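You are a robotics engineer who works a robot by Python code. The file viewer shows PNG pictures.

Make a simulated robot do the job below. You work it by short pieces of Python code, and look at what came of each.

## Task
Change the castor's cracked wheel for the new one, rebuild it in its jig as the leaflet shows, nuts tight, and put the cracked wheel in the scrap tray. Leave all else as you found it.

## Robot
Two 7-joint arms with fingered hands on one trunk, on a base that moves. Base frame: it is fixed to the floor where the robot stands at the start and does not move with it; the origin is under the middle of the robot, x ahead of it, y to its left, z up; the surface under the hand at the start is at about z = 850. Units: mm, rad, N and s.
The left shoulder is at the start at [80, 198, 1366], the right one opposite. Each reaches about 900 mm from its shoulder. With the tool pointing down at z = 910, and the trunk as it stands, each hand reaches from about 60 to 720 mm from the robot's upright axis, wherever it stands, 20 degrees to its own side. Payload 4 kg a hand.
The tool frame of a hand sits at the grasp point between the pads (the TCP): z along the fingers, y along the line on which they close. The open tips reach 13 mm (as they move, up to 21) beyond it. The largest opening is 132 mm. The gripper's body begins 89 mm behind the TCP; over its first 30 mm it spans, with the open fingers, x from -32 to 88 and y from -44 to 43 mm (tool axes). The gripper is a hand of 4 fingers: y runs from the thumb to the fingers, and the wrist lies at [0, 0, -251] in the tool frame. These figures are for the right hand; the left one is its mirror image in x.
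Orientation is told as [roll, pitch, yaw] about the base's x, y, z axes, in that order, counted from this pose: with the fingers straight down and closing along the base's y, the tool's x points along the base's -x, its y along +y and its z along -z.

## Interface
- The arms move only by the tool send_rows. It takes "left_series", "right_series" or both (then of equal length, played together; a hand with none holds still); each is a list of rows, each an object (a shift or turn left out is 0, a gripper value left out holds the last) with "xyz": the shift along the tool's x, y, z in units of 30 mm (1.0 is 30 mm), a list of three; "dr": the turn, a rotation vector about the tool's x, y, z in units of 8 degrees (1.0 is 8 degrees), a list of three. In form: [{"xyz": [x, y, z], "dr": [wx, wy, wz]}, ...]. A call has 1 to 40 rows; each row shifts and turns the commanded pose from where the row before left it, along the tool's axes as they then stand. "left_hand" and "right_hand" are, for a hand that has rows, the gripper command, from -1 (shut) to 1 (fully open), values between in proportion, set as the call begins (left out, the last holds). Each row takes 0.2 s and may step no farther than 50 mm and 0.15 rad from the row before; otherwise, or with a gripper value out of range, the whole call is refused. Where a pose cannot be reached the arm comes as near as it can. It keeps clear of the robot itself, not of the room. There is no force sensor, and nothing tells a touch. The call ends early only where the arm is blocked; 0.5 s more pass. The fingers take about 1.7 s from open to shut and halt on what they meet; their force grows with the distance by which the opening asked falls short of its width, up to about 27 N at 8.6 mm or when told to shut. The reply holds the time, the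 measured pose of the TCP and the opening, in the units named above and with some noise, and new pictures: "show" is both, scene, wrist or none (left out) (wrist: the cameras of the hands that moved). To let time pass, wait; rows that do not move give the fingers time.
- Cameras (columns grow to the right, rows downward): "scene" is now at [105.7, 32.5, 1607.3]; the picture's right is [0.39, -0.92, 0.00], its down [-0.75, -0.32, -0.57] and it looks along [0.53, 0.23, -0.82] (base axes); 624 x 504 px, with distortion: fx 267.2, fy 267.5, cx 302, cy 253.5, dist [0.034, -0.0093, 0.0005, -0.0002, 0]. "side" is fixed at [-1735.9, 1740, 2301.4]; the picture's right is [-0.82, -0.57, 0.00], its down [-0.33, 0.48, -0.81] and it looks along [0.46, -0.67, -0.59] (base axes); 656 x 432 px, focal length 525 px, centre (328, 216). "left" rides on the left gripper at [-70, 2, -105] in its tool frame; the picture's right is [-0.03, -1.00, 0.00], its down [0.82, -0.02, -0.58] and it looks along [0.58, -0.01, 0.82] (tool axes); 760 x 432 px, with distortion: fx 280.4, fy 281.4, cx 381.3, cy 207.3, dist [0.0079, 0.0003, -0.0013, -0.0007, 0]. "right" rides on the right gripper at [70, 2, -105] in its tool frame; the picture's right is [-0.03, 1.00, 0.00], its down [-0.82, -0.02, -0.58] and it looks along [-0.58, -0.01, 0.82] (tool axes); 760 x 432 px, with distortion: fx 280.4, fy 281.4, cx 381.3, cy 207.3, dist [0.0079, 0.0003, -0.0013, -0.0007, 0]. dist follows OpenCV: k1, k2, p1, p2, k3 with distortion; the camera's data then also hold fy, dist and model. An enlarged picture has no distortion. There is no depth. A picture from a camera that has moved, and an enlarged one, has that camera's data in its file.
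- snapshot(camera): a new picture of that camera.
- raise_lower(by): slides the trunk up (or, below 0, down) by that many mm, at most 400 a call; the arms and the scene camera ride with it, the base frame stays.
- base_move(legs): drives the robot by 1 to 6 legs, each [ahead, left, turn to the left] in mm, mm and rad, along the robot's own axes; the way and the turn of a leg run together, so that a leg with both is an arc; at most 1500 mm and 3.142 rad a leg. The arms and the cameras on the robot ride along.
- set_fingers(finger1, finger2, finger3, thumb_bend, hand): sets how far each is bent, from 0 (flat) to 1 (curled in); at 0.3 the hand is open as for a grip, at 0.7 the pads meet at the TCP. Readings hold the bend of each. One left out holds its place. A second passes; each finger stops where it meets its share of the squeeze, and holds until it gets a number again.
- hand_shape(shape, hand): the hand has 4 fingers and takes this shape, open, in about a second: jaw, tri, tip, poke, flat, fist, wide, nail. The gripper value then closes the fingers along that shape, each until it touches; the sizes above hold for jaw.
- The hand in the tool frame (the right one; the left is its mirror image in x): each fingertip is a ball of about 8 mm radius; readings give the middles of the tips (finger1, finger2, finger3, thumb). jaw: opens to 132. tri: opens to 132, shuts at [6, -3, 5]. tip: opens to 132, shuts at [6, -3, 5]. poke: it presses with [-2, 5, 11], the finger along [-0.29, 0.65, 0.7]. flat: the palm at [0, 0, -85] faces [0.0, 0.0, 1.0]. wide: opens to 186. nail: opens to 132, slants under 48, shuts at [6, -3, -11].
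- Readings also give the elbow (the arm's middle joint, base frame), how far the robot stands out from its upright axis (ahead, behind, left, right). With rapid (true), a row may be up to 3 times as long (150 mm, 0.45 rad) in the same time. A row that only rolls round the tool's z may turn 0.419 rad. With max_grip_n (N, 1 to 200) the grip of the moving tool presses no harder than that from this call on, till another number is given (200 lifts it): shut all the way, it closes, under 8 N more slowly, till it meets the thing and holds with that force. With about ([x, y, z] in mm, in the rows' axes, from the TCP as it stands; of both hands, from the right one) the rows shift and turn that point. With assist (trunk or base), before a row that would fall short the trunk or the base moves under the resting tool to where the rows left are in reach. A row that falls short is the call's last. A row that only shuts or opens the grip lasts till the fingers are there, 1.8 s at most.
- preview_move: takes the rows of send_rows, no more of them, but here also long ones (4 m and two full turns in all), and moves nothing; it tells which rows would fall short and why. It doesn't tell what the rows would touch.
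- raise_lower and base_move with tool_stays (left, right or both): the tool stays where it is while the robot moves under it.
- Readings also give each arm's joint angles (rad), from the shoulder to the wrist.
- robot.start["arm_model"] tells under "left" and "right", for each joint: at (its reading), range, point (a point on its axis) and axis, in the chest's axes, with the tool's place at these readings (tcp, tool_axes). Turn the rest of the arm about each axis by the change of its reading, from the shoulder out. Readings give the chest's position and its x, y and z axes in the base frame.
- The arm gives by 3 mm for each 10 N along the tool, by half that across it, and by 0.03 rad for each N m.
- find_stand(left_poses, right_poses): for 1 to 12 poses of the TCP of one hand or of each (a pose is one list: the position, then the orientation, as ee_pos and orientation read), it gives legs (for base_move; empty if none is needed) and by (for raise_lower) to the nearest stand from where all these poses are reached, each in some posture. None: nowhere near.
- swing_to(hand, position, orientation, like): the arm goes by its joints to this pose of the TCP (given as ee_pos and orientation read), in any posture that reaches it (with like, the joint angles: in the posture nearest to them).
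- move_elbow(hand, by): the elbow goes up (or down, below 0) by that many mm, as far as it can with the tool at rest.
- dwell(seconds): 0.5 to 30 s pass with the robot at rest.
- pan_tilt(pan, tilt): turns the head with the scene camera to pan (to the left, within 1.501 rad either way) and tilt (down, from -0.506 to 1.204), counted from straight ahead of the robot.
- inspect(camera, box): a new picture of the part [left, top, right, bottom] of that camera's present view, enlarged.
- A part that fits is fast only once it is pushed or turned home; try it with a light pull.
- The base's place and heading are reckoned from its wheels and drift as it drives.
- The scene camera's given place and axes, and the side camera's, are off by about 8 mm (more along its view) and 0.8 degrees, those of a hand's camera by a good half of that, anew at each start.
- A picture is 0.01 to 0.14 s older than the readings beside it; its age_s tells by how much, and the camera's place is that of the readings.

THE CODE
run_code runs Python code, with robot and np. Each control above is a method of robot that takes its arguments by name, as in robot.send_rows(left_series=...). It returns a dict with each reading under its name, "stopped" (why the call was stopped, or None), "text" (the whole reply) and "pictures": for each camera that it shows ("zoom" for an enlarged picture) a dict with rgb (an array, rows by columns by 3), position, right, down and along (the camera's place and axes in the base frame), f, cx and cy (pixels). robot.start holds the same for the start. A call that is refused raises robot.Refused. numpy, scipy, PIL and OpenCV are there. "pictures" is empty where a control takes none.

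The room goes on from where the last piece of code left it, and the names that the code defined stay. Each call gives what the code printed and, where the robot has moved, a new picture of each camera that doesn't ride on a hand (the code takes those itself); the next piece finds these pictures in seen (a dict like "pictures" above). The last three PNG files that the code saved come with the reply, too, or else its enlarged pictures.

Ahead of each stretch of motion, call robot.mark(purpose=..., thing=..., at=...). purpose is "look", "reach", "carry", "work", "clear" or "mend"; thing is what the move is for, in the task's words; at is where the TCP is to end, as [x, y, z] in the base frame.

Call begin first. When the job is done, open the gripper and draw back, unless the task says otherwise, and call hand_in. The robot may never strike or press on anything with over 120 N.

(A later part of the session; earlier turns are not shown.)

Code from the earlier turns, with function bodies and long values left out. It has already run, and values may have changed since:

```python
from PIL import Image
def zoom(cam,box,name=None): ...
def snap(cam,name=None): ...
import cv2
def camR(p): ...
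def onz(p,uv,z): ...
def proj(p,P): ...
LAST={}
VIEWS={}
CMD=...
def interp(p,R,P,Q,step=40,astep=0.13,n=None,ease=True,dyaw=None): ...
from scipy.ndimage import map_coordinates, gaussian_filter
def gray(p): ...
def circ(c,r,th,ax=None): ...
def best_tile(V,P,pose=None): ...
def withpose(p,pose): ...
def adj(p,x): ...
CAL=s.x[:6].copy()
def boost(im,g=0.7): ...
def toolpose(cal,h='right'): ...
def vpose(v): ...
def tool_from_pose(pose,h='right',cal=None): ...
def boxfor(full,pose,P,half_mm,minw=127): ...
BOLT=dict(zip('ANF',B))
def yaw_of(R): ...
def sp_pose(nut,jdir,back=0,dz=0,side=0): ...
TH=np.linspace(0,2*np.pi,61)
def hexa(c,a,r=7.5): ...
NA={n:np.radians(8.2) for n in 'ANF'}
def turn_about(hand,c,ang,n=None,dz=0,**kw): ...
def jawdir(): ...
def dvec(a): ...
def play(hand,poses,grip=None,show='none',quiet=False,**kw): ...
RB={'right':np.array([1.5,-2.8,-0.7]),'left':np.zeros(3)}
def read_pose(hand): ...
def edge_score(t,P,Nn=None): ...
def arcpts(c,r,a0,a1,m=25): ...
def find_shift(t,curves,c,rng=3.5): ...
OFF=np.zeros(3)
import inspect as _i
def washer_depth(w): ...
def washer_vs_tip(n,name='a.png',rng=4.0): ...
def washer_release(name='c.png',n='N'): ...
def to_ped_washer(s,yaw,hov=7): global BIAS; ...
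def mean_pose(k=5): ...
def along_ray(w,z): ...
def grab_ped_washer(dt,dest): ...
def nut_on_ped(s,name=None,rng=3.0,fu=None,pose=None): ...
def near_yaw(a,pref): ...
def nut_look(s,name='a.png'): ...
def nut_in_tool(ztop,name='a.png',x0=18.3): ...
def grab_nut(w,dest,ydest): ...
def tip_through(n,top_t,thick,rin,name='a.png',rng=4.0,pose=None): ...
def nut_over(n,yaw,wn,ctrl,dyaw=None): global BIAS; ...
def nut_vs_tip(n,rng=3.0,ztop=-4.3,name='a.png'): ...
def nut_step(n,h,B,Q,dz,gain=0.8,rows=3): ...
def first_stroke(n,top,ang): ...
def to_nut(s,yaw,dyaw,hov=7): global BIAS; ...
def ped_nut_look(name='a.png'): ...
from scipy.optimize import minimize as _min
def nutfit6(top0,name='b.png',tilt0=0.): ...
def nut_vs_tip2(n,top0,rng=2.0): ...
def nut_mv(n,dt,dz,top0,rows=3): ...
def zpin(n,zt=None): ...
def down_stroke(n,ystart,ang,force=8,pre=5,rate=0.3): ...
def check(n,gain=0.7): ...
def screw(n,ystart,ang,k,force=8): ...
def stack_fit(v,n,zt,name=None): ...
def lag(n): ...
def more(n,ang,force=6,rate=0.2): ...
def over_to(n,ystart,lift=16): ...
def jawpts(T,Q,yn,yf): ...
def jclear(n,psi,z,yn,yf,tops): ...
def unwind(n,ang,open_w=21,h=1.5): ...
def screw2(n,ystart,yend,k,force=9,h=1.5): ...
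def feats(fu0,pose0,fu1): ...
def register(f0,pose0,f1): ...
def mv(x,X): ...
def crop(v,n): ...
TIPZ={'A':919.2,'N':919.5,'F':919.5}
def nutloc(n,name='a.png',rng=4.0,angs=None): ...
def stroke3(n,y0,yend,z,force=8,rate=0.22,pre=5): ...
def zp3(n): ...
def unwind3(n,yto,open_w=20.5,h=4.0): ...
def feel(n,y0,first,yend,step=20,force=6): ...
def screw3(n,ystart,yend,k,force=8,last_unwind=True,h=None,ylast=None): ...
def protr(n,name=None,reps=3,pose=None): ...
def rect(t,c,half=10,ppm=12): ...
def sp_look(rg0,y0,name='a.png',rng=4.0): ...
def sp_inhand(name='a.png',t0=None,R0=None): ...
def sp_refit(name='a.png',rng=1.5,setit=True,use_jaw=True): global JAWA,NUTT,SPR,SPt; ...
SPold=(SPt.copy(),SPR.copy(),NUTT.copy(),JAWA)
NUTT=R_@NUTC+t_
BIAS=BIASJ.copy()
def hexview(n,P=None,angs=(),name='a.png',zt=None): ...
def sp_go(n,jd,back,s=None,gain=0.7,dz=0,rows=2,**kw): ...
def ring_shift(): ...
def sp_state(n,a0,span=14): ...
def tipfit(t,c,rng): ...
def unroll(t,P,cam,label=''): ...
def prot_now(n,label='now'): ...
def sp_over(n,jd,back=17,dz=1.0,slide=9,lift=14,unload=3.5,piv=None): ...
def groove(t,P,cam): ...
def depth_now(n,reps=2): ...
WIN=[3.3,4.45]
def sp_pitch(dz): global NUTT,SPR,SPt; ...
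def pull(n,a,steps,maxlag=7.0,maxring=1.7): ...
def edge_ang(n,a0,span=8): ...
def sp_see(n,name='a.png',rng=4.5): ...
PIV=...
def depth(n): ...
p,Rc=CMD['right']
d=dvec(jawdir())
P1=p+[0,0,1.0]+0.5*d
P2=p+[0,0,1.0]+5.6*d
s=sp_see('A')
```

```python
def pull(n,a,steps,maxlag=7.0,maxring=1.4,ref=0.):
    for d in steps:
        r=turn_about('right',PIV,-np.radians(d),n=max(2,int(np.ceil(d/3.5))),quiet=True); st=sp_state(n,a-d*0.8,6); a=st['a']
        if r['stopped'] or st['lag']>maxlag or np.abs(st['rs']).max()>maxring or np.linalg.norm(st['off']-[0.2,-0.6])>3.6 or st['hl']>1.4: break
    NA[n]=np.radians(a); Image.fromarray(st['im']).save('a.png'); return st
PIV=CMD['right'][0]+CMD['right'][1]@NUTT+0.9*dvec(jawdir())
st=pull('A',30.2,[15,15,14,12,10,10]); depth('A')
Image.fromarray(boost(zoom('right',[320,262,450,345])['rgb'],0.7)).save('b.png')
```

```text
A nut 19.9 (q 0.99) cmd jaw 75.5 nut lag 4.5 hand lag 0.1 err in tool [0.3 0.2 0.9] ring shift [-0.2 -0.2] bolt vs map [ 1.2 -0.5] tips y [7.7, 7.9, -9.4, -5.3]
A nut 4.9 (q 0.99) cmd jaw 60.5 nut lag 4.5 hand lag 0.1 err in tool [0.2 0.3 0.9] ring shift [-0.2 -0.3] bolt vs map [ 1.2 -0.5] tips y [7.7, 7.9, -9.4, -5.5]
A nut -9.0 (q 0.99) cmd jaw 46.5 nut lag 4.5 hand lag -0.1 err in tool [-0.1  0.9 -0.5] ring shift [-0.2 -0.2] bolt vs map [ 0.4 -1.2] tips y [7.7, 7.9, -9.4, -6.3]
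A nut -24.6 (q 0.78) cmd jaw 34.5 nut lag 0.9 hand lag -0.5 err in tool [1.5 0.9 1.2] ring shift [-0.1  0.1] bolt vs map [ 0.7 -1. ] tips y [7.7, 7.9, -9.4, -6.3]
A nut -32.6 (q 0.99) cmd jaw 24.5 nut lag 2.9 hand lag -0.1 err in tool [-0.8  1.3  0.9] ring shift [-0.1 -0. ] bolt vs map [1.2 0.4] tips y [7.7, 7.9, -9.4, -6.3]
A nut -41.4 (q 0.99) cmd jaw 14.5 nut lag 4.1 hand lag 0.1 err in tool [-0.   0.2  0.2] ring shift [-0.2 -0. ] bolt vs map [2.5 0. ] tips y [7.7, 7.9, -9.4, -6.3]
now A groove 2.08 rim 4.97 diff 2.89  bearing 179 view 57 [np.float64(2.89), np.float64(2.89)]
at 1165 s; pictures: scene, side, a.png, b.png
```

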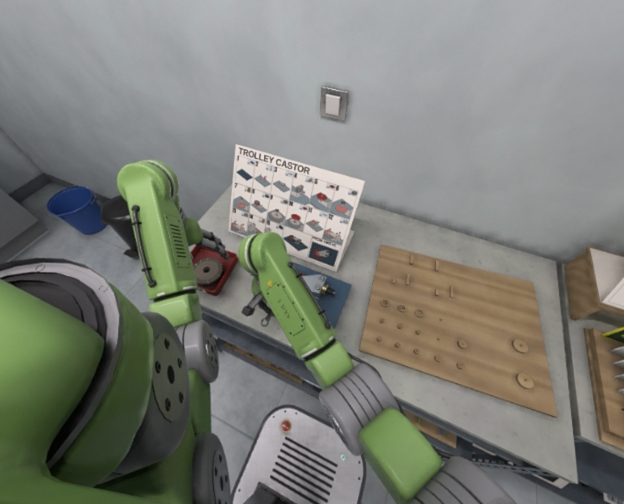

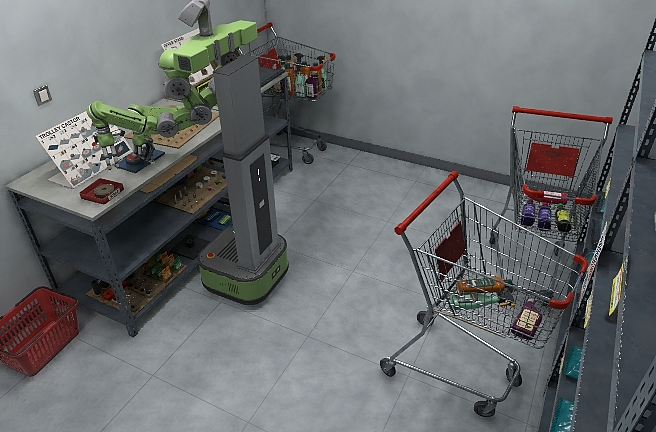

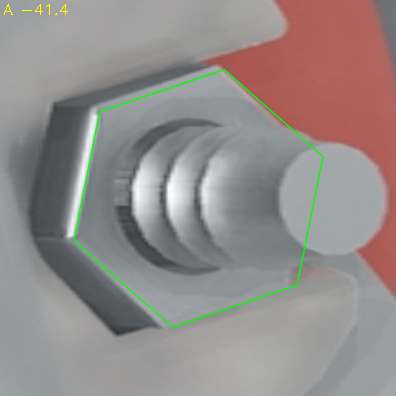

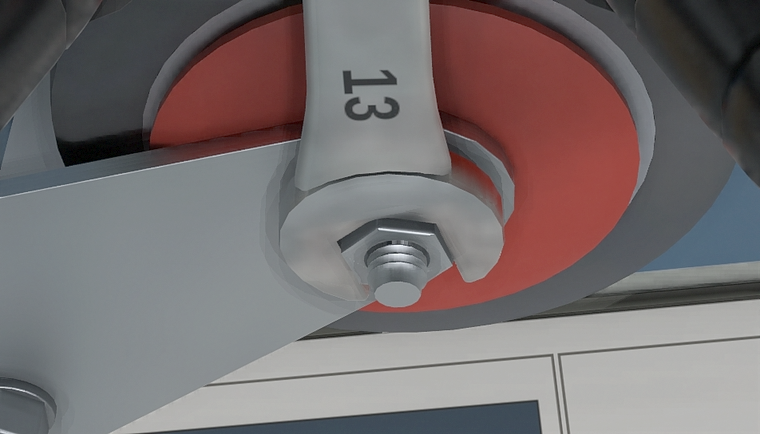

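```python
st=pull('A',st['a'],[8,8]); depth('A')
Image.fromarray(boost(zoom('right',[320,262,450,345])['rgb'],0.7)).save('b.png')
```

```text
A nut -48.2 (q 0.99) cmd jaw 6.5 nut lag 5.2 hand lag 0.4 err in tool [1.  0.3 0.1] ring shift [-0.2 -0.2] bolt vs map [1.3 0.8] tips y [7.7, 7.9, -9.4, -6.3]
A nut -56.1 (q 0.99) cmd jaw 358.5 nut lag 5.4 hand lag 0.4 err in tool [ 1.5 -0.1  1.2] ring shift [-0.2 -0.4] bolt vs map [0.4 0.4] tips y [7.7, 7.9, -9.4, -6.1]
now A groove 2.02 rim 4.64 diff 2.62  bearing 163 view 57 [np.float64(2.63), np.float64(2.62)]
at 1167 s; pictures: scene, side, a.png, b.png
```

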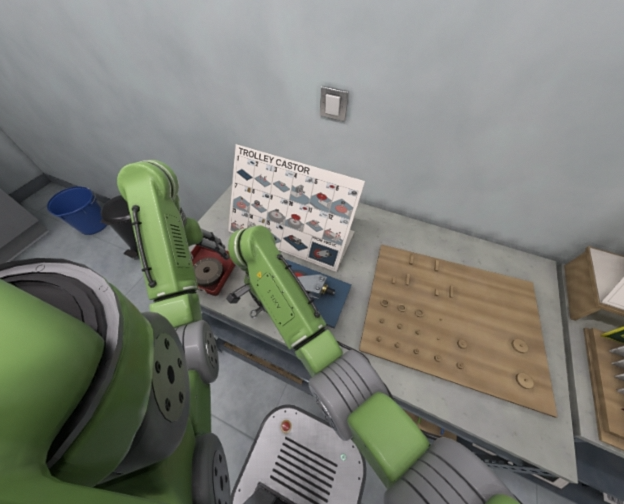

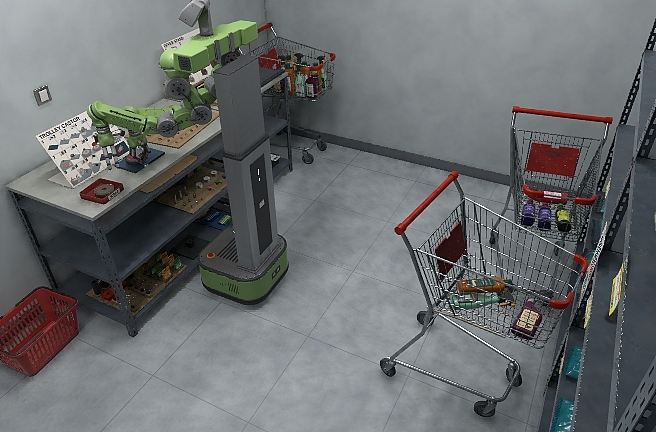

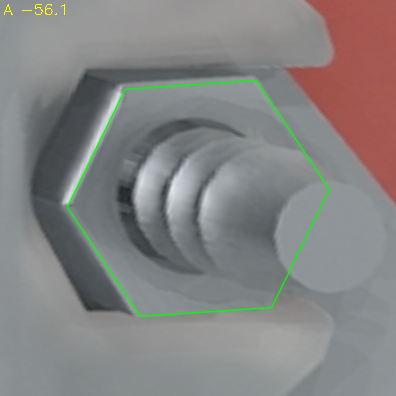

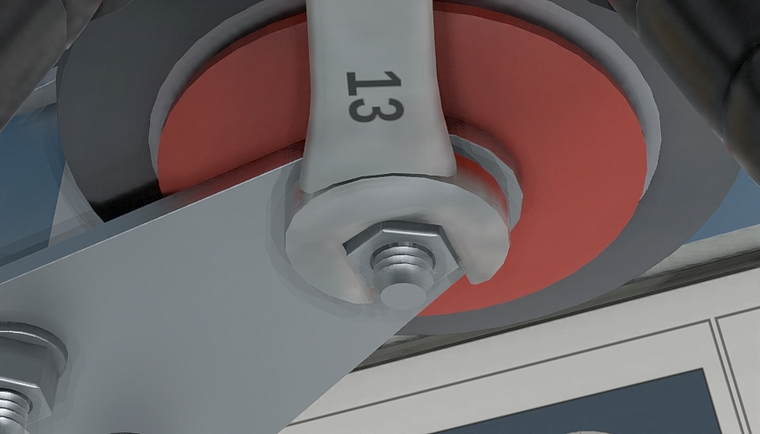

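```python
def unroll2(t,P,cam,label):
    d=cam-P; b=np.arctan2(d[1],d[0]); o=groove(t,P,cam); zs=o[0]+np.arange(-0.6,6.2,0.0125); an=b+np.radians(np.arange(-70,70.1,0.6))
    X=np.stack([P[0]+4.35*np.cos(an)[None]+0*zs[:,None],P[1]+4.35*np.sin(an)[None]+0*zs[:,None],P[2]-zs[:,None]+0*an[None]],-1); U=proj(t,X.reshape(-1,3)).reshape(len(zs),len(an),2).astype(np.float32)
    im=np.ascontiguousarray(cv2.remap(boost(t['rgb'],0.7),U[...,0],U[...,1],cv2.INTER_CUBIC))
    for z in np.arange(0,6.1,0.5): im[int((z+0.6)/0.0125),:(14 if z%1==0 else 7)]=(0,255,0); im[int((z+0.6)/0.0125),110:122:3]=(0,255,0)
    cv2.putText(im,label+' b%.0f v%.0f'%(o[2],o[3]),(16,12),0,0.45,(255,255,0)); return im
def strip_now(n):
    fu=snap('right'); pose=adj(fu,CAL+np.r_[camR(fu).T@BIAS,0,0,0]); T,Q=tool_from_pose(pose); dz=0.5*(read_pose('right')[0][2]-0.5-T[2]); pose=(pose[0]+[0,0,dz],pose[1])
    c=np.array([*BOLT[n][:2],TIPZ[n]]); t=withpose(zoom('right',boxfor(fu,pose,c-[0,0,3],11)),pose); P,rr,sc=tipfit(t,c,2.5); return unroll2(t,P,pose[0],'now'+n)
def strip_old(v,n):
    ps_=vpose(v); c=np.array([*BOLT[n][:2],TIPZ[n]]); t=best_tile(VIEWS[v],c,ps_); P,rr,sc=tipfit(t,c,2.0); return unroll2(t,P,ps_[0],v+n)
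ims=[strip_old('v21','A'),strip_old('v22','A'),strip_old('v23','A'),strip_now('A'),strip_old('v21','N'),strip_now('N')]
Image.fromarray(np.hstack(ims)).save('a.png')
```

```text
at 1167 s; pictures: a.png
```

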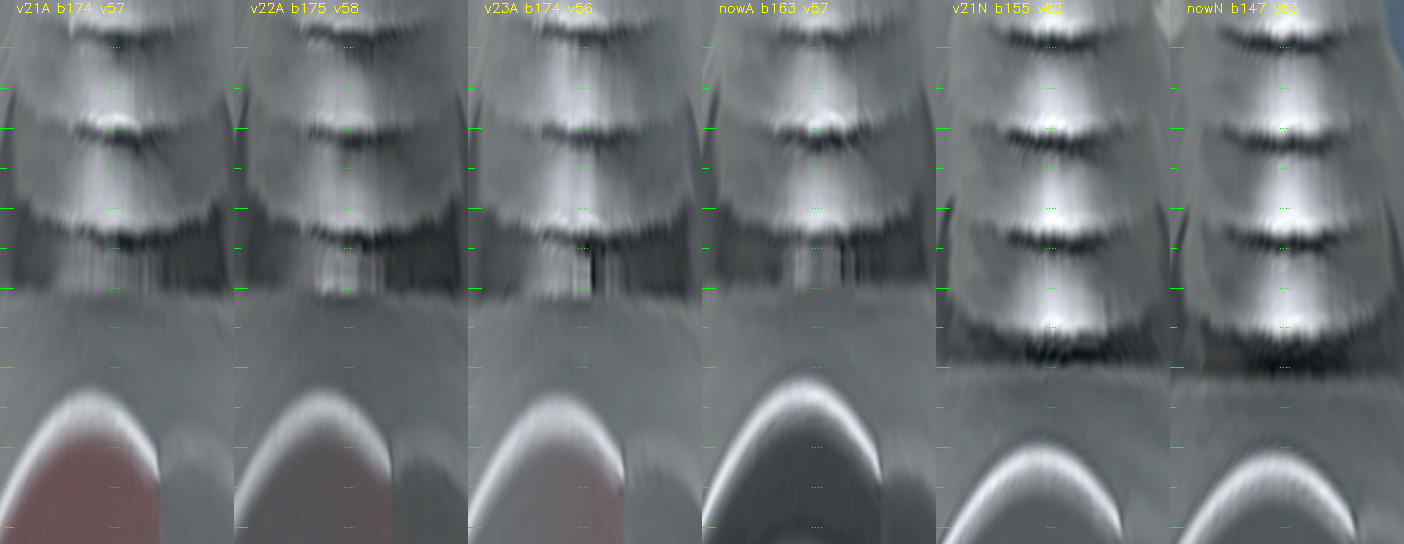

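```python
def rim2(t,P,cam,n):
    d=cam-P; b=np.arctan2(d[1],d[0]); WIN[:]=[2,4.6]; z1=groove(t,P,cam)[0]; zs=z1+np.arange(2.2,5.0,0.005); g=gray(t).mean(-1); out=[]
    lo,hi=(3.7,4.5) if n!='A' else (2.6,3.4)
    for sg in (-1,1):
        an=b+sg*np.radians(np.arange(34,52.1,1)); X=np.stack([P[0]+4.35*np.cos(an)[None]+0*zs[:,None],P[1]+4.35*np.sin(an)[None]+0*zs[:,None],P[2]-zs[:,None]+0*an[None]],-1); U=proj(t,X.reshape(-1,3))
        pr=np.gradient(gaussian_filter(map_coordinates(g,[U[:,1],U[:,0]],order=3).reshape(len(zs),-1).mean(1),8)); m=(zs-z1>lo)&(zs-z1<hi); out.append(zs[m][pr[m].argmax()]-z1)
    return np.mean(out),np.round(out,2),np.degrees(b)%360,np.degrees(np.arctan2(np.linalg.norm(d[:2]),d[2]))
def rim_now(n):
    fu=snap('right'); pose=adj(fu,CAL+np.r_[camR(fu).T@BIAS,0,0,0]); T,Q=tool_from_pose(pose); dz=0.5*(read_pose('right')[0][2]-0.5-T[2]); pose=(pose[0]+[0,0,dz],pose[1])
    c=np.array([*BOLT[n][:2],TIPZ[n]]); t=withpose(zoom('right',boxfor(fu,pose,c-[0,0,3],11)),pose); P,rr,sc=tipfit(t,c,2.5); o=rim2(t,P,pose[0],n); print('now',n,'%.3f'%o[0],o[1],'b%.0f v%.0f'%o[2:]); return o[0]
for v,n in [('v8','F'),('v9','F'),('v10','F'),('v11','F'),('v12','F'),('v13','F'),('v14','F'),('v17','F'),('v21','F'),('v8','N'),('v12','N'),('v13','N'),('v18','N'),('v19','N'),('v20','N'),('v21','N'),('v22','N'),('v21','A'),('v22','A'),('v23','A')]:
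    ps_=vpose(v); c=np.array([*BOLT[n][:2],TIPZ[n]]); t=best_tile(VIEWS[v],c,ps_); P,rr,sc=tipfit(t,c,2.0); o=rim2(t,P,ps_[0],n); print(v,n,'%.3f'%o[0],o[1],'b%.0f v%.0f'%o[2:])
for n in 'ANF': rim_now(n)
Image.fromarray(np.hstack([strip_old('v8','F'),strip_old('v13','F'),strip_now('F'),strip_old('v13','N'),strip_old('v21','N'),strip_now('N')])).save('a.png')
```

```text
v8 F 3.897 [3.75 4.04] b234 v60
v9 F 3.912 [3.73 4.09] b232 v57
v10 F 3.907 [3.77 4.04] b238 v57
v11 F 4.272 [4.5  4.04] b245 v57
v12 F 3.962 [3.88 4.04] b282 v57
v13 F 4.220 [4.5  3.94] b227 v63
v14 F 4.210 [4.5  3.92] b225 v60
v17 F 4.205 [4.5  3.91] b227 v61
v21 F 3.962 [3.95 3.97] b159 v65
v8 N 4.070 [4.07 4.07] b242 v57
v12 N 4.500 [4.5 4.5] b293 v58
v13 N 4.020 [3.98 4.05] b234 v60
v18 N 4.277 [4.5  4.05] b235 v57
v19 N 4.290 [4.5  4.08] b234 v56
v20 N 4.277 [4.5  4.05] b240 v54
v21 N 3.947 [3.94 3.95] b155 v62
v22 N 3.957 [3.95 3.96] b155 v63
v21 A 3.030 [3.   3.06] b174 v57
v22 A 3.015 [2.98 3.05] b175 v58
v23 A 3.105 [3.1 3.1] b174 v56
now A 2.947 [2.95 2.94] b163 v57
now N 4.112 [4.11 4.11] b147 v63
now F 4.105 [4.13 4.07] b153 v66
at 1167 s; pictures: a.png
```

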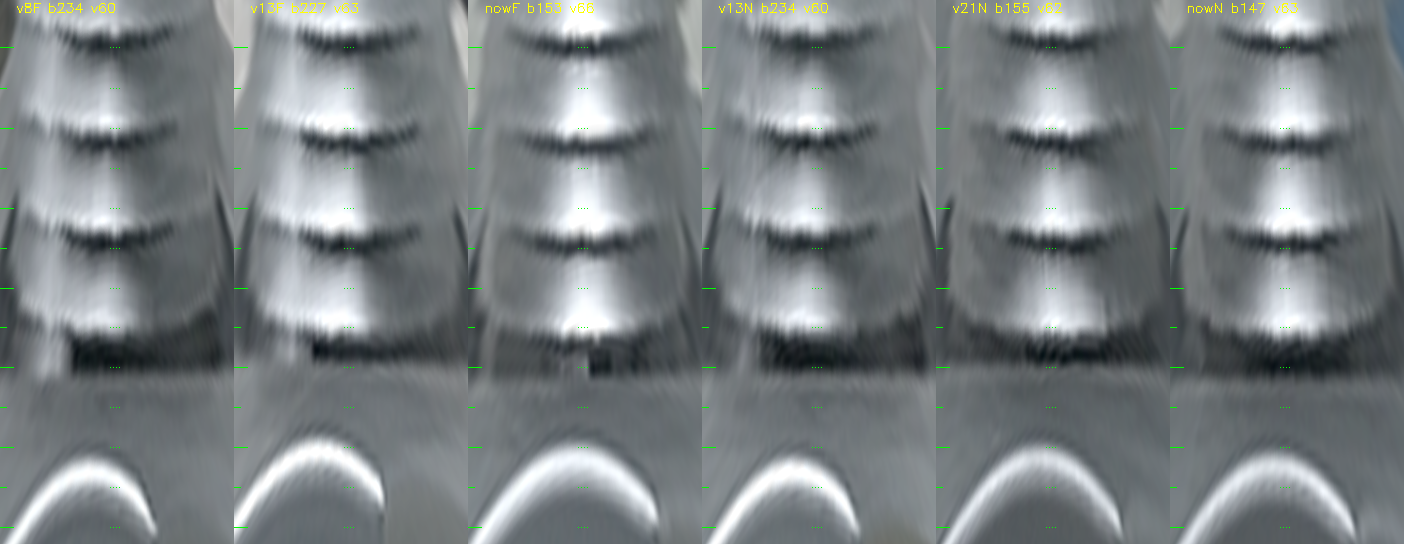

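```python
ims=[strip_now('A')]
for k in range(2):
    st=pull('A',st['a'],[10]); rim_now('A'); ims.append(strip_now('A'))
Image.fromarray(np.hstack([strip_old('v21','A')]+ims)).save('b.png')
```

```text
A nut -66.4 (q 0.98) cmd jaw 348.5 nut lag 5.1 hand lag 0.1 err in tool [1.7 1.6 0.8] ring shift [-0.1 -0.5] bolt vs map [ 1.2 -1.4] tips y [7.7, 7.9, -9.4, -6.3]
now A 2.955 [2.98 2.93] b153 v57
A nut -80.4 (q 0.78) cmd jaw 338.5 nut lag 1.1 hand lag -0.5 err in tool [1.5 1.9 0.3] ring shift [-0.1  0. ] bolt vs map [ 1. -2.] tips y [7.7, 7.9, -9.4, -6.4]
now A 2.922 [2.95 2.89] b142 v57
at 1169 s; pictures: scene, side, a.png, b.png
```

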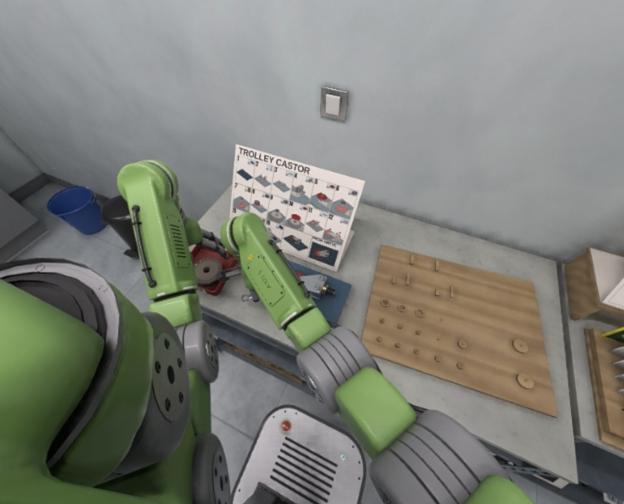

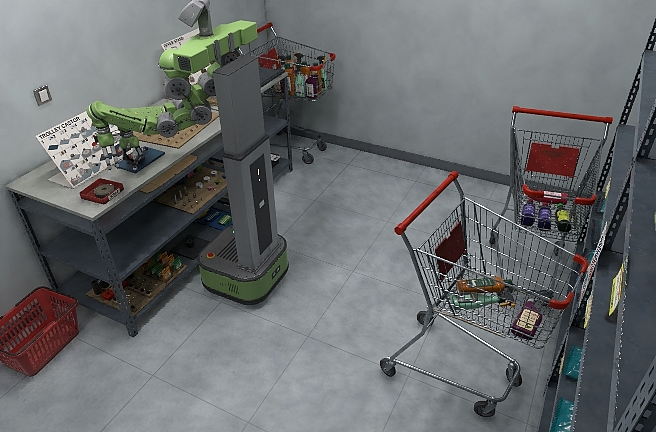

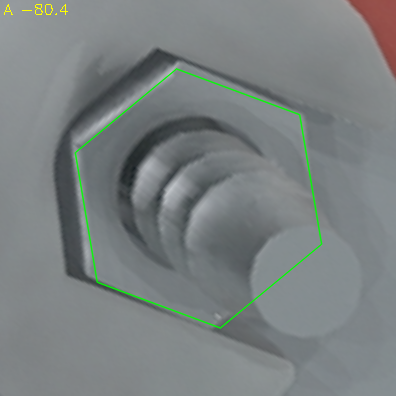

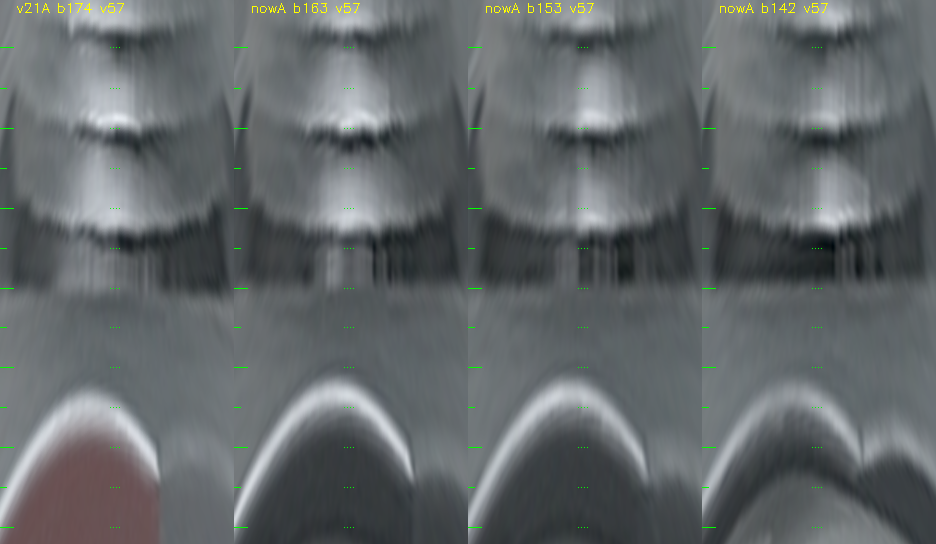

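```python
def tip_poly(t,c,rng=2.5):
    P,rr,sc=tipfit(t,c,rng); th=np.radians(np.arange(0,360,2.)); rs_=np.arange(2.55,3.45,0.01); g=gray(t).mean(-1)
    X=np.stack([P[0]+np.cos(th)[:,None]*rs_,P[1]+np.sin(th)[:,None]*rs_,P[2]+0*th[:,None]*rs_],-1); U=proj(t,X.reshape(-1,3))
    I=gaussian_filter(map_coordinates(g,[U[:,1],U[:,0]],order=3).reshape(len(th),-1),(0.7,3),mode=('wrap','nearest')); G=np.abs(np.gradient(I,axis=1)); W=np.maximum(G-0.5*G.max(1,keepdims=True),0); r=(W*rs_).sum(1)/W.sum(1); w=np.minimum(G.max(1)/np.median(G.max(1)),1)**2
    res=r-gaussian_filter(r,7,mode='wrap'); res=np.clip(res,-0.08,0.08); out={}
    for m in (10,12,14,16,18,20,24):
        z=(w*res*np.exp(1j*m*th)).sum()/w.sum()*2; out[m]=(round(float(abs(z)*1000)),round(float(np.degrees(np.angle(z))/m%(360/m)),1))
    return out,P
def poly_old(v,n):
    ps_=vpose(v); c=np.array([*BOLT[n][:2],TIPZ[n]]); t=best_tile(VIEWS[v],c,ps_); o,P=tip_poly(t,c); print(v,n,o); im=np.ascontiguousarray(rect(t,P,4.5,26)); cv2.putText(im,v+n,(3,12),0,0.45,(255,255,0)); return im
def poly_now(n):
    fu=snap('right'); pose=adj(fu,CAL+np.r_[camR(fu).T@BIAS,0,0,0]); T,Q=tool_from_pose(pose); dz=0.5*(read_pose('right')[0][2]-0.5-T[2]); pose=(pose[0]+[0,0,dz],pose[1])
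    c=np.array([*BOLT[n][:2],TIPZ[n]]); t=withpose(zoom('right',boxfor(fu,pose,c,9)),pose); o,P=tip_poly(t,c,3.0); print('now',n,o); im=np.ascontiguousarray(rect(t,P,4.5,26)); cv2.putText(im,'now'+n,(3,12),0,0.45,(255,255,0)); return im
ims=[poly_old(v,n) for v,n in [('v8','F'),('v9','F'),('v13','F'),('v8','N'),('w221','N'),('v21','A'),('v22','A'),('w223','A'),('w229','A'),('w231','A')]]+[poly_now(n) for n in 'ANF']
while len(ims)%7: ims.append(np.zeros_like(ims[0]))
Image.fromarray(np.vstack([np.hstack(ims[i:i+7]) for i in range(0,len(ims),7)])).save('a.png')
```

```text
v8 F {10: (12, 22.4), 12: (19, 12.7), 14: (10, 8.1), 16: (10, 5.3), 18: (5, 10.2), 20: (9, 7.5), 24: (2, 2.0)}
v9 F {10: (5, 23.7), 12: (6, 7.8), 14: (4, 22.6), 16: (14, 9.2), 18: (2, 2.9), 20: (1, 9.6), 24: (2, 1.9)}
v13 F {10: (13, 16.3), 12: (12, 8.9), 14: (7, 3.5), 16: (12, 6.8), 18: (4, 8.9), 20: (5, 5.1), 24: (1, 7.5)}
v8 N {10: (7, 30.0), 12: (1, 6.2), 14: (4, 18.7), 16: (17, 8.6), 18: (1, 6.3), 20: (2, 8.0), 24: (2, 0.3)}
w221 N {10: (2, 28.0), 12: (3, 17.0), 14: (2, 8.6), 16: (21, 4.0), 18: (1, 5.4), 20: (1, 14.2), 24: (2, 14.7)}
v21 A {10: (6, 18.4), 12: (2, 4.3), 14: (7, 6.4), 16: (18, 8.3), 18: (4, 7.7), 20: (5, 5.1), 24: (1, 5.3)}
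v22 A {10: (7, 23.7), 12: (0, 21.0), 14: (3, 7.3), 16: (20, 8.2), 18: (4, 8.7), 20: (2, 7.1), 24: (3, 7.7)}
w223 A {10: (2, 20.4), 12: (2, 0.5), 14: (2, 5.0), 16: (19, 6.1), 18: (2, 4.7), 20: (0, 8.4), 24: (1, 10.7)}
w229 A {10: (6, 5.2), 12: (12, 21.9), 14: (6, 6.9), 16: (20, 2.9), 18: (8, 12.1), 20: (4, 1.6), 24: (5, 7.1)}
w231 A {10: (11, 11.5), 12: (0, 29.8), 14: (10, 8.3), 16: (20, 4.2), 18: (6, 7.9), 20: (3, 11.6), 24: (4, 10.7)}
now A {10: (4, 33.2), 12: (4, 4.8), 14: (3, 23.1), 16: (18, 18.1), 18: (7, 2.1), 20: (3, 9.3), 24: (1, 12.4)}
now N {10: (16, 23.3), 12: (6, 26.7), 14: (9, 14.5), 16: (8, 5.0), 18: (7, 1.5), 20: (3, 15.1), 24: (2, 1.2)}
now F {10: (15, 31.9), 12: (8, 4.8), 14: (4, 3.0), 16: (16, 2.7), 18: (0, 14.9), 20: (5, 2.3), 24: (2, 4.4)}
at 1169 s; pictures: a.png
```

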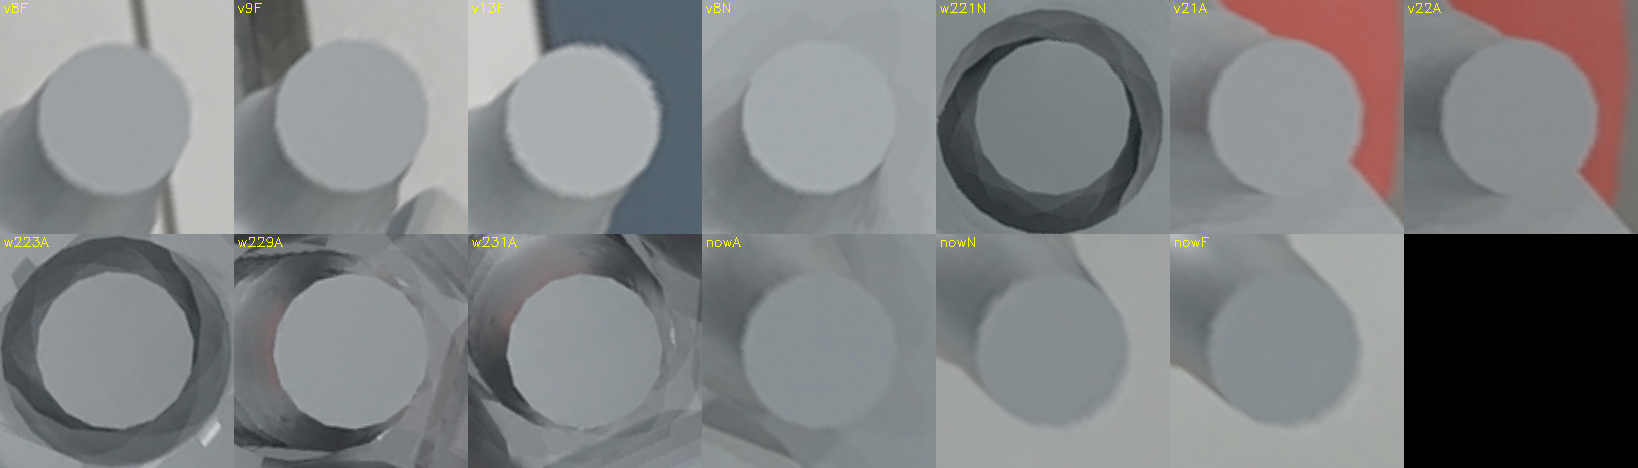

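```python
for n,a0 in (('N',-72),('F',-7)): o=edge_ang(n,a0,8); print(n,'nut',o[0],'q %.2f'%o[3])
st=pull('A',st['a'],[6]); rim_now('A'); im=poly_now('A')
Image.fromarray(boost(zoom('scene',[262,258,342,318])['rgb'],0.8)).save('b.png'); Image.fromarray(boost(zoom('side',[112,132,166,172])['rgb'],0.8)).save('c.png')
```

```text
N nut -70.0 q 0.98
F nut -3.5 q 0.98
A nut -89.7 (q 0.95) cmd jaw 332.5 nut lag -2.2 hand lag -0.1 err in tool [ 0.7 -0.   1.3] ring shift [-0.1  0.1] bolt vs map [ 1.2 -3. ] tips y [7.7, 7.9, -9.4, -6.4]
now A 2.930 [2.92 2.93] b136 v57
now A {10: (3, 15.6), 12: (9, 28.7), 14: (4, 14.4), 16: (17, 11.7), 18: (5, 16.2), 20: (2, 2.5), 24: (0, 11.5)}
at 1170 s; pictures: scene, side, a.png, b.png, c.png
```

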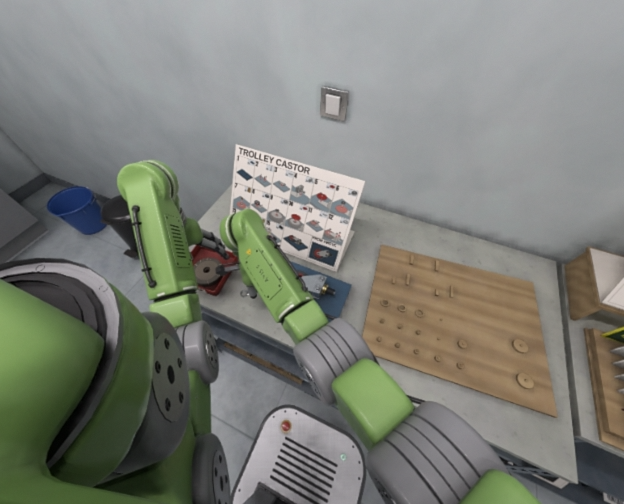

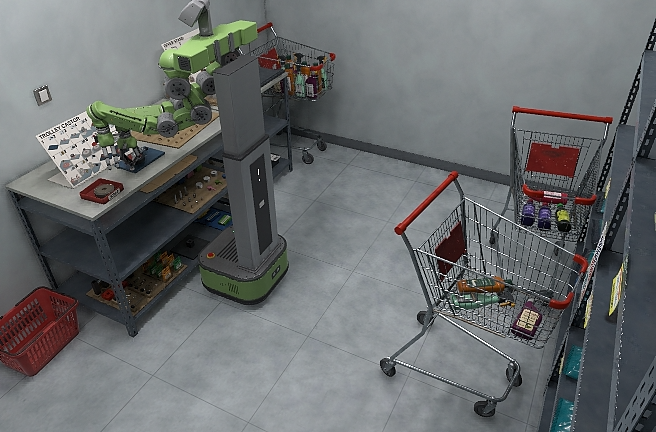

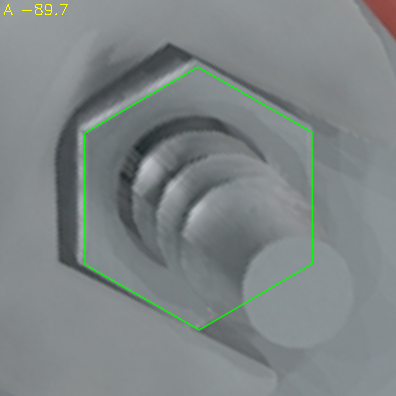

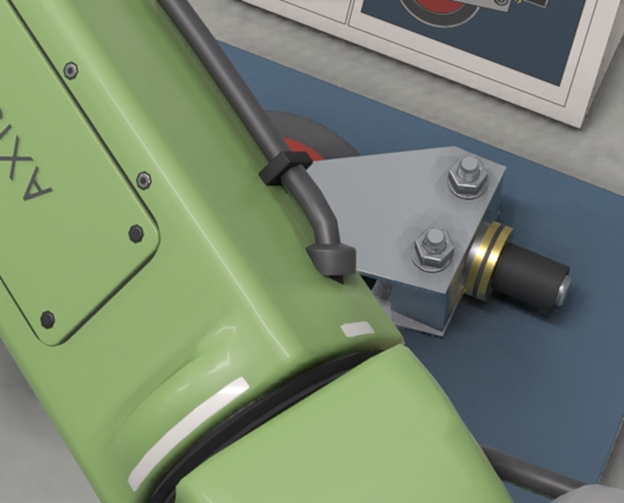

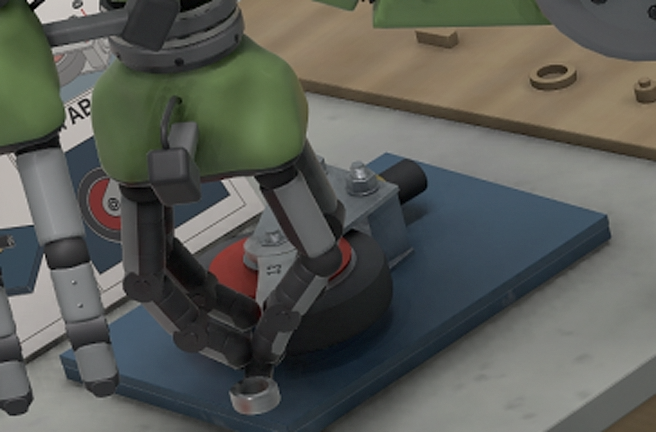

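```python
def edge_ang_t(t,cam,n,a0,span=10):
    c=np.array([*BOLT[n][:2],913.3 if n!='A' else 913.9]); k=np.linspace(0.12,0.88,9)[:,None]; d=cam-c; b=np.degrees(np.arctan2(d[1],d[0]))
    V=hexa(c,np.radians(a0),7.3); near=[i for i in range(6) if abs((a0+30+60*i-b+180)%360-180)<62]
    uv,sc=find_shift(t,[V[i]*(1-k)+V[i+1]*k for i in near]+[arcpts(c,4.35,b-70,b+70,14),circ(c+[0,0,6.1 if n!='A' else 4.9],3.0,TH[::2])],c,3.0); P=onz(t,uv,c[2])
    im=np.ascontiguousarray(rect(t,P,11,18)); g=gaussian_filter(im.mean(-1).astype(float),1.0); gy,gx=np.gradient(g); kk=np.linspace(-2.6,2.6,20); sh=np.arange(-0.8,0.81,0.05); prof=[]
    i0=min(near,key=lambda i:abs((a0+30+60*i-b+180)%360-180))
    for a in a0+np.arange(-span,span+.1,0.25):
        nn=dvec(np.radians(a+30+60*i0))[:2]; tt=np.array([-nn[1],nn[0]]); X=(6.3+sh)[:,None,None]*nn+kk[None,:,None]*tt; co=[198-18*X[...,1],198+18*X[...,0]]
        G=map_coordinates(gx,co,order=1)*nn[0]-map_coordinates(gy,co,order=1)*nn[1]; prof.append(((G.mean(1)**2).sum()/((G**2).mean(1).sum()+1),a))
    q,a=max(prof); return a,q
def ring_full(f_):
    g=gaussian_filter(gray(f_).mean(-1),0.6); t=withpose(f_,toolpose(CAL)); f=lambda x:-edge_score(t,circ(SPold[0]+[x[0],x[1],0],10.3,TH)[None]).mean()-edge_score(t,circ(SPold[0]+[x[0],x[1],0],7.2,TH)[None]).mean()
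    best=min(((f([a,b]),a,b) for a in np.arange(-4,4,.25) for b in np.arange(-4,5,.25))); m=_min(f,best[1:],method='Nelder-Mead',options=dict(xatol=.01,fatol=1e-4)); return m.x.round(2)
for v,n,a0 in [('v8','F',8),('v9','F',8),('v10','F',11),('v11','F',18),('v12','F',55),('v13','F',55),('v18','N',8),('v19','N',8),('v20','N',12),('v21','A',8),('v22','A',8),('v23','A',8),('v24','A',15),('v25','A',25),('v26','A',30),('v27','A',30)]:
    V_=VIEWS[v]; ps_=vpose(v); T_,Q_=tool_from_pose(ps_)
    try:
        t=best_tile(V_,BOLT[n],ps_); a,q=edge_ang_t(t,ps_[0],n,a0); o,P=tip_poly(t,np.array([*BOLT[n][:2],TIPZ[n]]))
    except Exception as e: a,q,o=0,0,{16:None}
    print(v,n,'cmd yaw %.1f'%np.degrees(yaw_of(V_['cmd'][1])),'hand yaw %.1f'%np.degrees(yaw_of(Q_)),'nut %.1f q %.2f'%(a,q),'bolt',o[16],'ring',ring_full(V_['full']),'T',T_.round(0))
Image.fromarray(boost(zoom('scene',[232,143,312,200])['rgb'],0.9)).save('a.png'); Image.fromarray(boost(zoom('scene',[285,170,368,232])['rgb'],0.9)).save('b.png')
```

```text
v8 F cmd yaw 52.8 hand yaw 52.8 nut 8.5 q 0.99 bolt (10, 5.3) ring [1.98 0.92] T [512. 166. 923.]
v9 F cmd yaw 52.8 hand yaw 52.7 nut 8.5 q 0.99 bolt (14, 9.2) ring [2.01 0.95] T [519. 186. 924.]
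v10 F cmd yaw 58.8 hand yaw 58.7 nut 13.2 q 0.99 bolt (16, 7.6) ring [1.86 1.02] T [528. 179. 925.]
v11 F cmd yaw 65.8 hand yaw 66.0 nut 20.5 q 0.99 bolt (8, 9.0) ring [1.86 0.9 ] T [540. 174. 925.]
v12 F cmd yaw 102.8 hand yaw 102.8 nut 57.2 q 0.99 bolt (8, 9.0) ring [1.9  0.73] T [603. 169. 925.]
v13 F cmd yaw 52.8 hand yaw 52.7 nut 58.0 q 0.98 bolt (12, 6.8) ring [1.95 0.76] T [478. 161. 923.]
v18 N cmd yaw 53.7 hand yaw 53.8 nut 7.5 q 0.99 bolt (18, 7.8) ring [-3.14  2.15] T [500. 188. 915.]
v19 N cmd yaw 53.7 hand yaw 53.7 nut 7.5 q 0.99 bolt (17, 7.6) ring [-2.47  2.33] T [502. 197. 915.]
v20 N cmd yaw 60.7 hand yaw 60.5 nut 15.5 q 0.84 bolt (16, 8.7) ring [-4.68  2.23] T [513. 200. 915.]
v21 A cmd yaw -6.3 hand yaw -6.5 nut 8.0 q 0.98 bolt (18, 8.3) ring [2.42 2.  ] T [435. 332. 919.]
v22 A cmd yaw -6.3 hand yaw -6.3 nut 8.2 q 0.97 bolt (20, 8.2) ring [2.53 2.01] T [440. 331. 914.]
v23 A cmd yaw -6.3 hand yaw -7.1 nut 7.5 q 0.97 bolt (17, 6.3) ring [2.89 1.94] T [447. 333. 916.]
v24 A cmd yaw 41.7 hand yaw 41.8 nut 5.5 q 0.89 bolt (17, 12.7) ring [-4.21 -3.76] T [477. 280. 914.]
v25 A cmd yaw 28.7 hand yaw 29.0 nut 35.0 q 0.18 bolt (15, 12.4) ring [-3.88  4.44] T [468. 292. 920.]
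v26 A cmd yaw 23.0 hand yaw 23.0 nut 33.2 q 0.32 bolt (20, 12.9) ring [0.72 2.09] T [456. 292. 939.]
code447:4: RuntimeWarning: invalid value encountered in divide
  I=gaussian_filter(map_coordinates(g,[U[:,1],U[:,0]],order=3).reshape(len(th),-1),(0.7,3),mode=('wrap','nearest')); G=np.abs(np.gradient(I,axis=1)); W=np.maximum(G-0.5*G.max(1,keepdims=True),0); r=(W*rs_).sum(1)/W.sum(1); w=np.minimum(G.max(1)/np.median(G.max(1)),1)**2
code447:7: RuntimeWarning: invalid value encountered in scalar divide
  z=(w*res*np.exp(1j*m*th)).sum()/w.sum()*2; out[m]=(round(float(abs(z)*1000)),round(float(np.degrees(np.angle(z))/m%(360/m)),1))
v27 A cmd yaw -68.8 hand yaw -68.4 nut 0.0 q 0.00 bolt None ring [-3.48  2.84] T [578. 264. 961.]
at 1170 s; pictures: a.png, b.png
```

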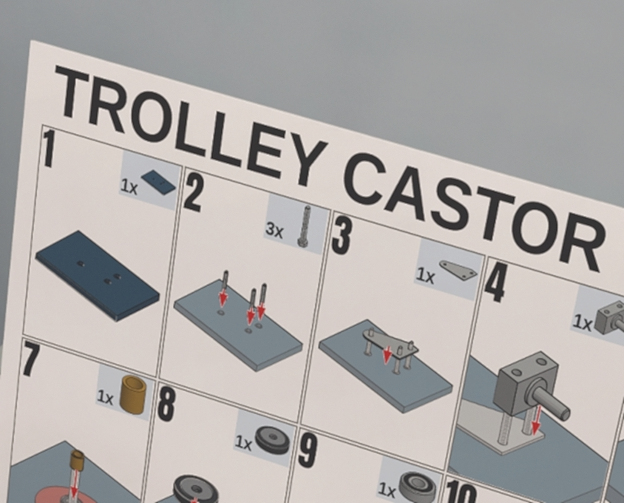

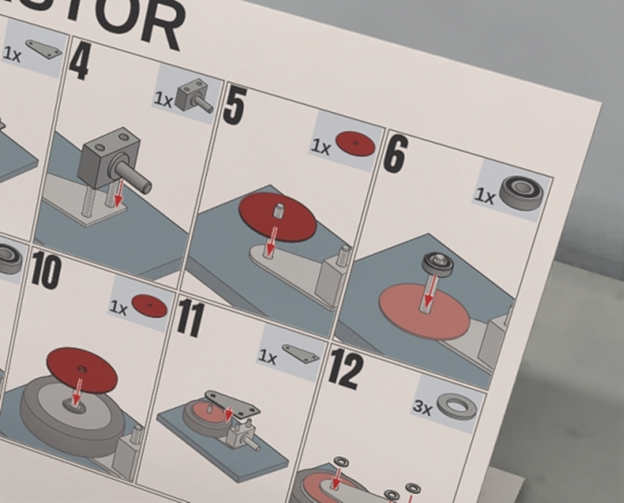

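```python
p=snap('scene'); Image.fromarray(p['rgb']).resize((1248,1008),Image.LANCZOS).save('a.png')
p2=snap('right'); Image.fromarray(p2['rgb']).resize((1520,864),Image.LANCZOS).save('b.png')
print(read_pose('right'), read_pose('left')[0], LAST['right_joint angles'])
print(OFF, RB)
```

```text
(array([448.48, 397.72, 926.  ]), array([[-0.73,  0.68,  0.  ],
       [ 0.68,  0.73, -0.01],
       [-0.  , -0.  , -1.  ]])) [ 382.7  542.2 1030.4] [-0.995, 0.813, 0.101, 0.777, 2.428, 2.089, 2.759]
[0. 0. 0.] {'right': array([ 1.58, -2.28, -0.4 ]), 'left': array([0., 0., 0.])}
at 1170 s; pictures: a.png, b.png
```

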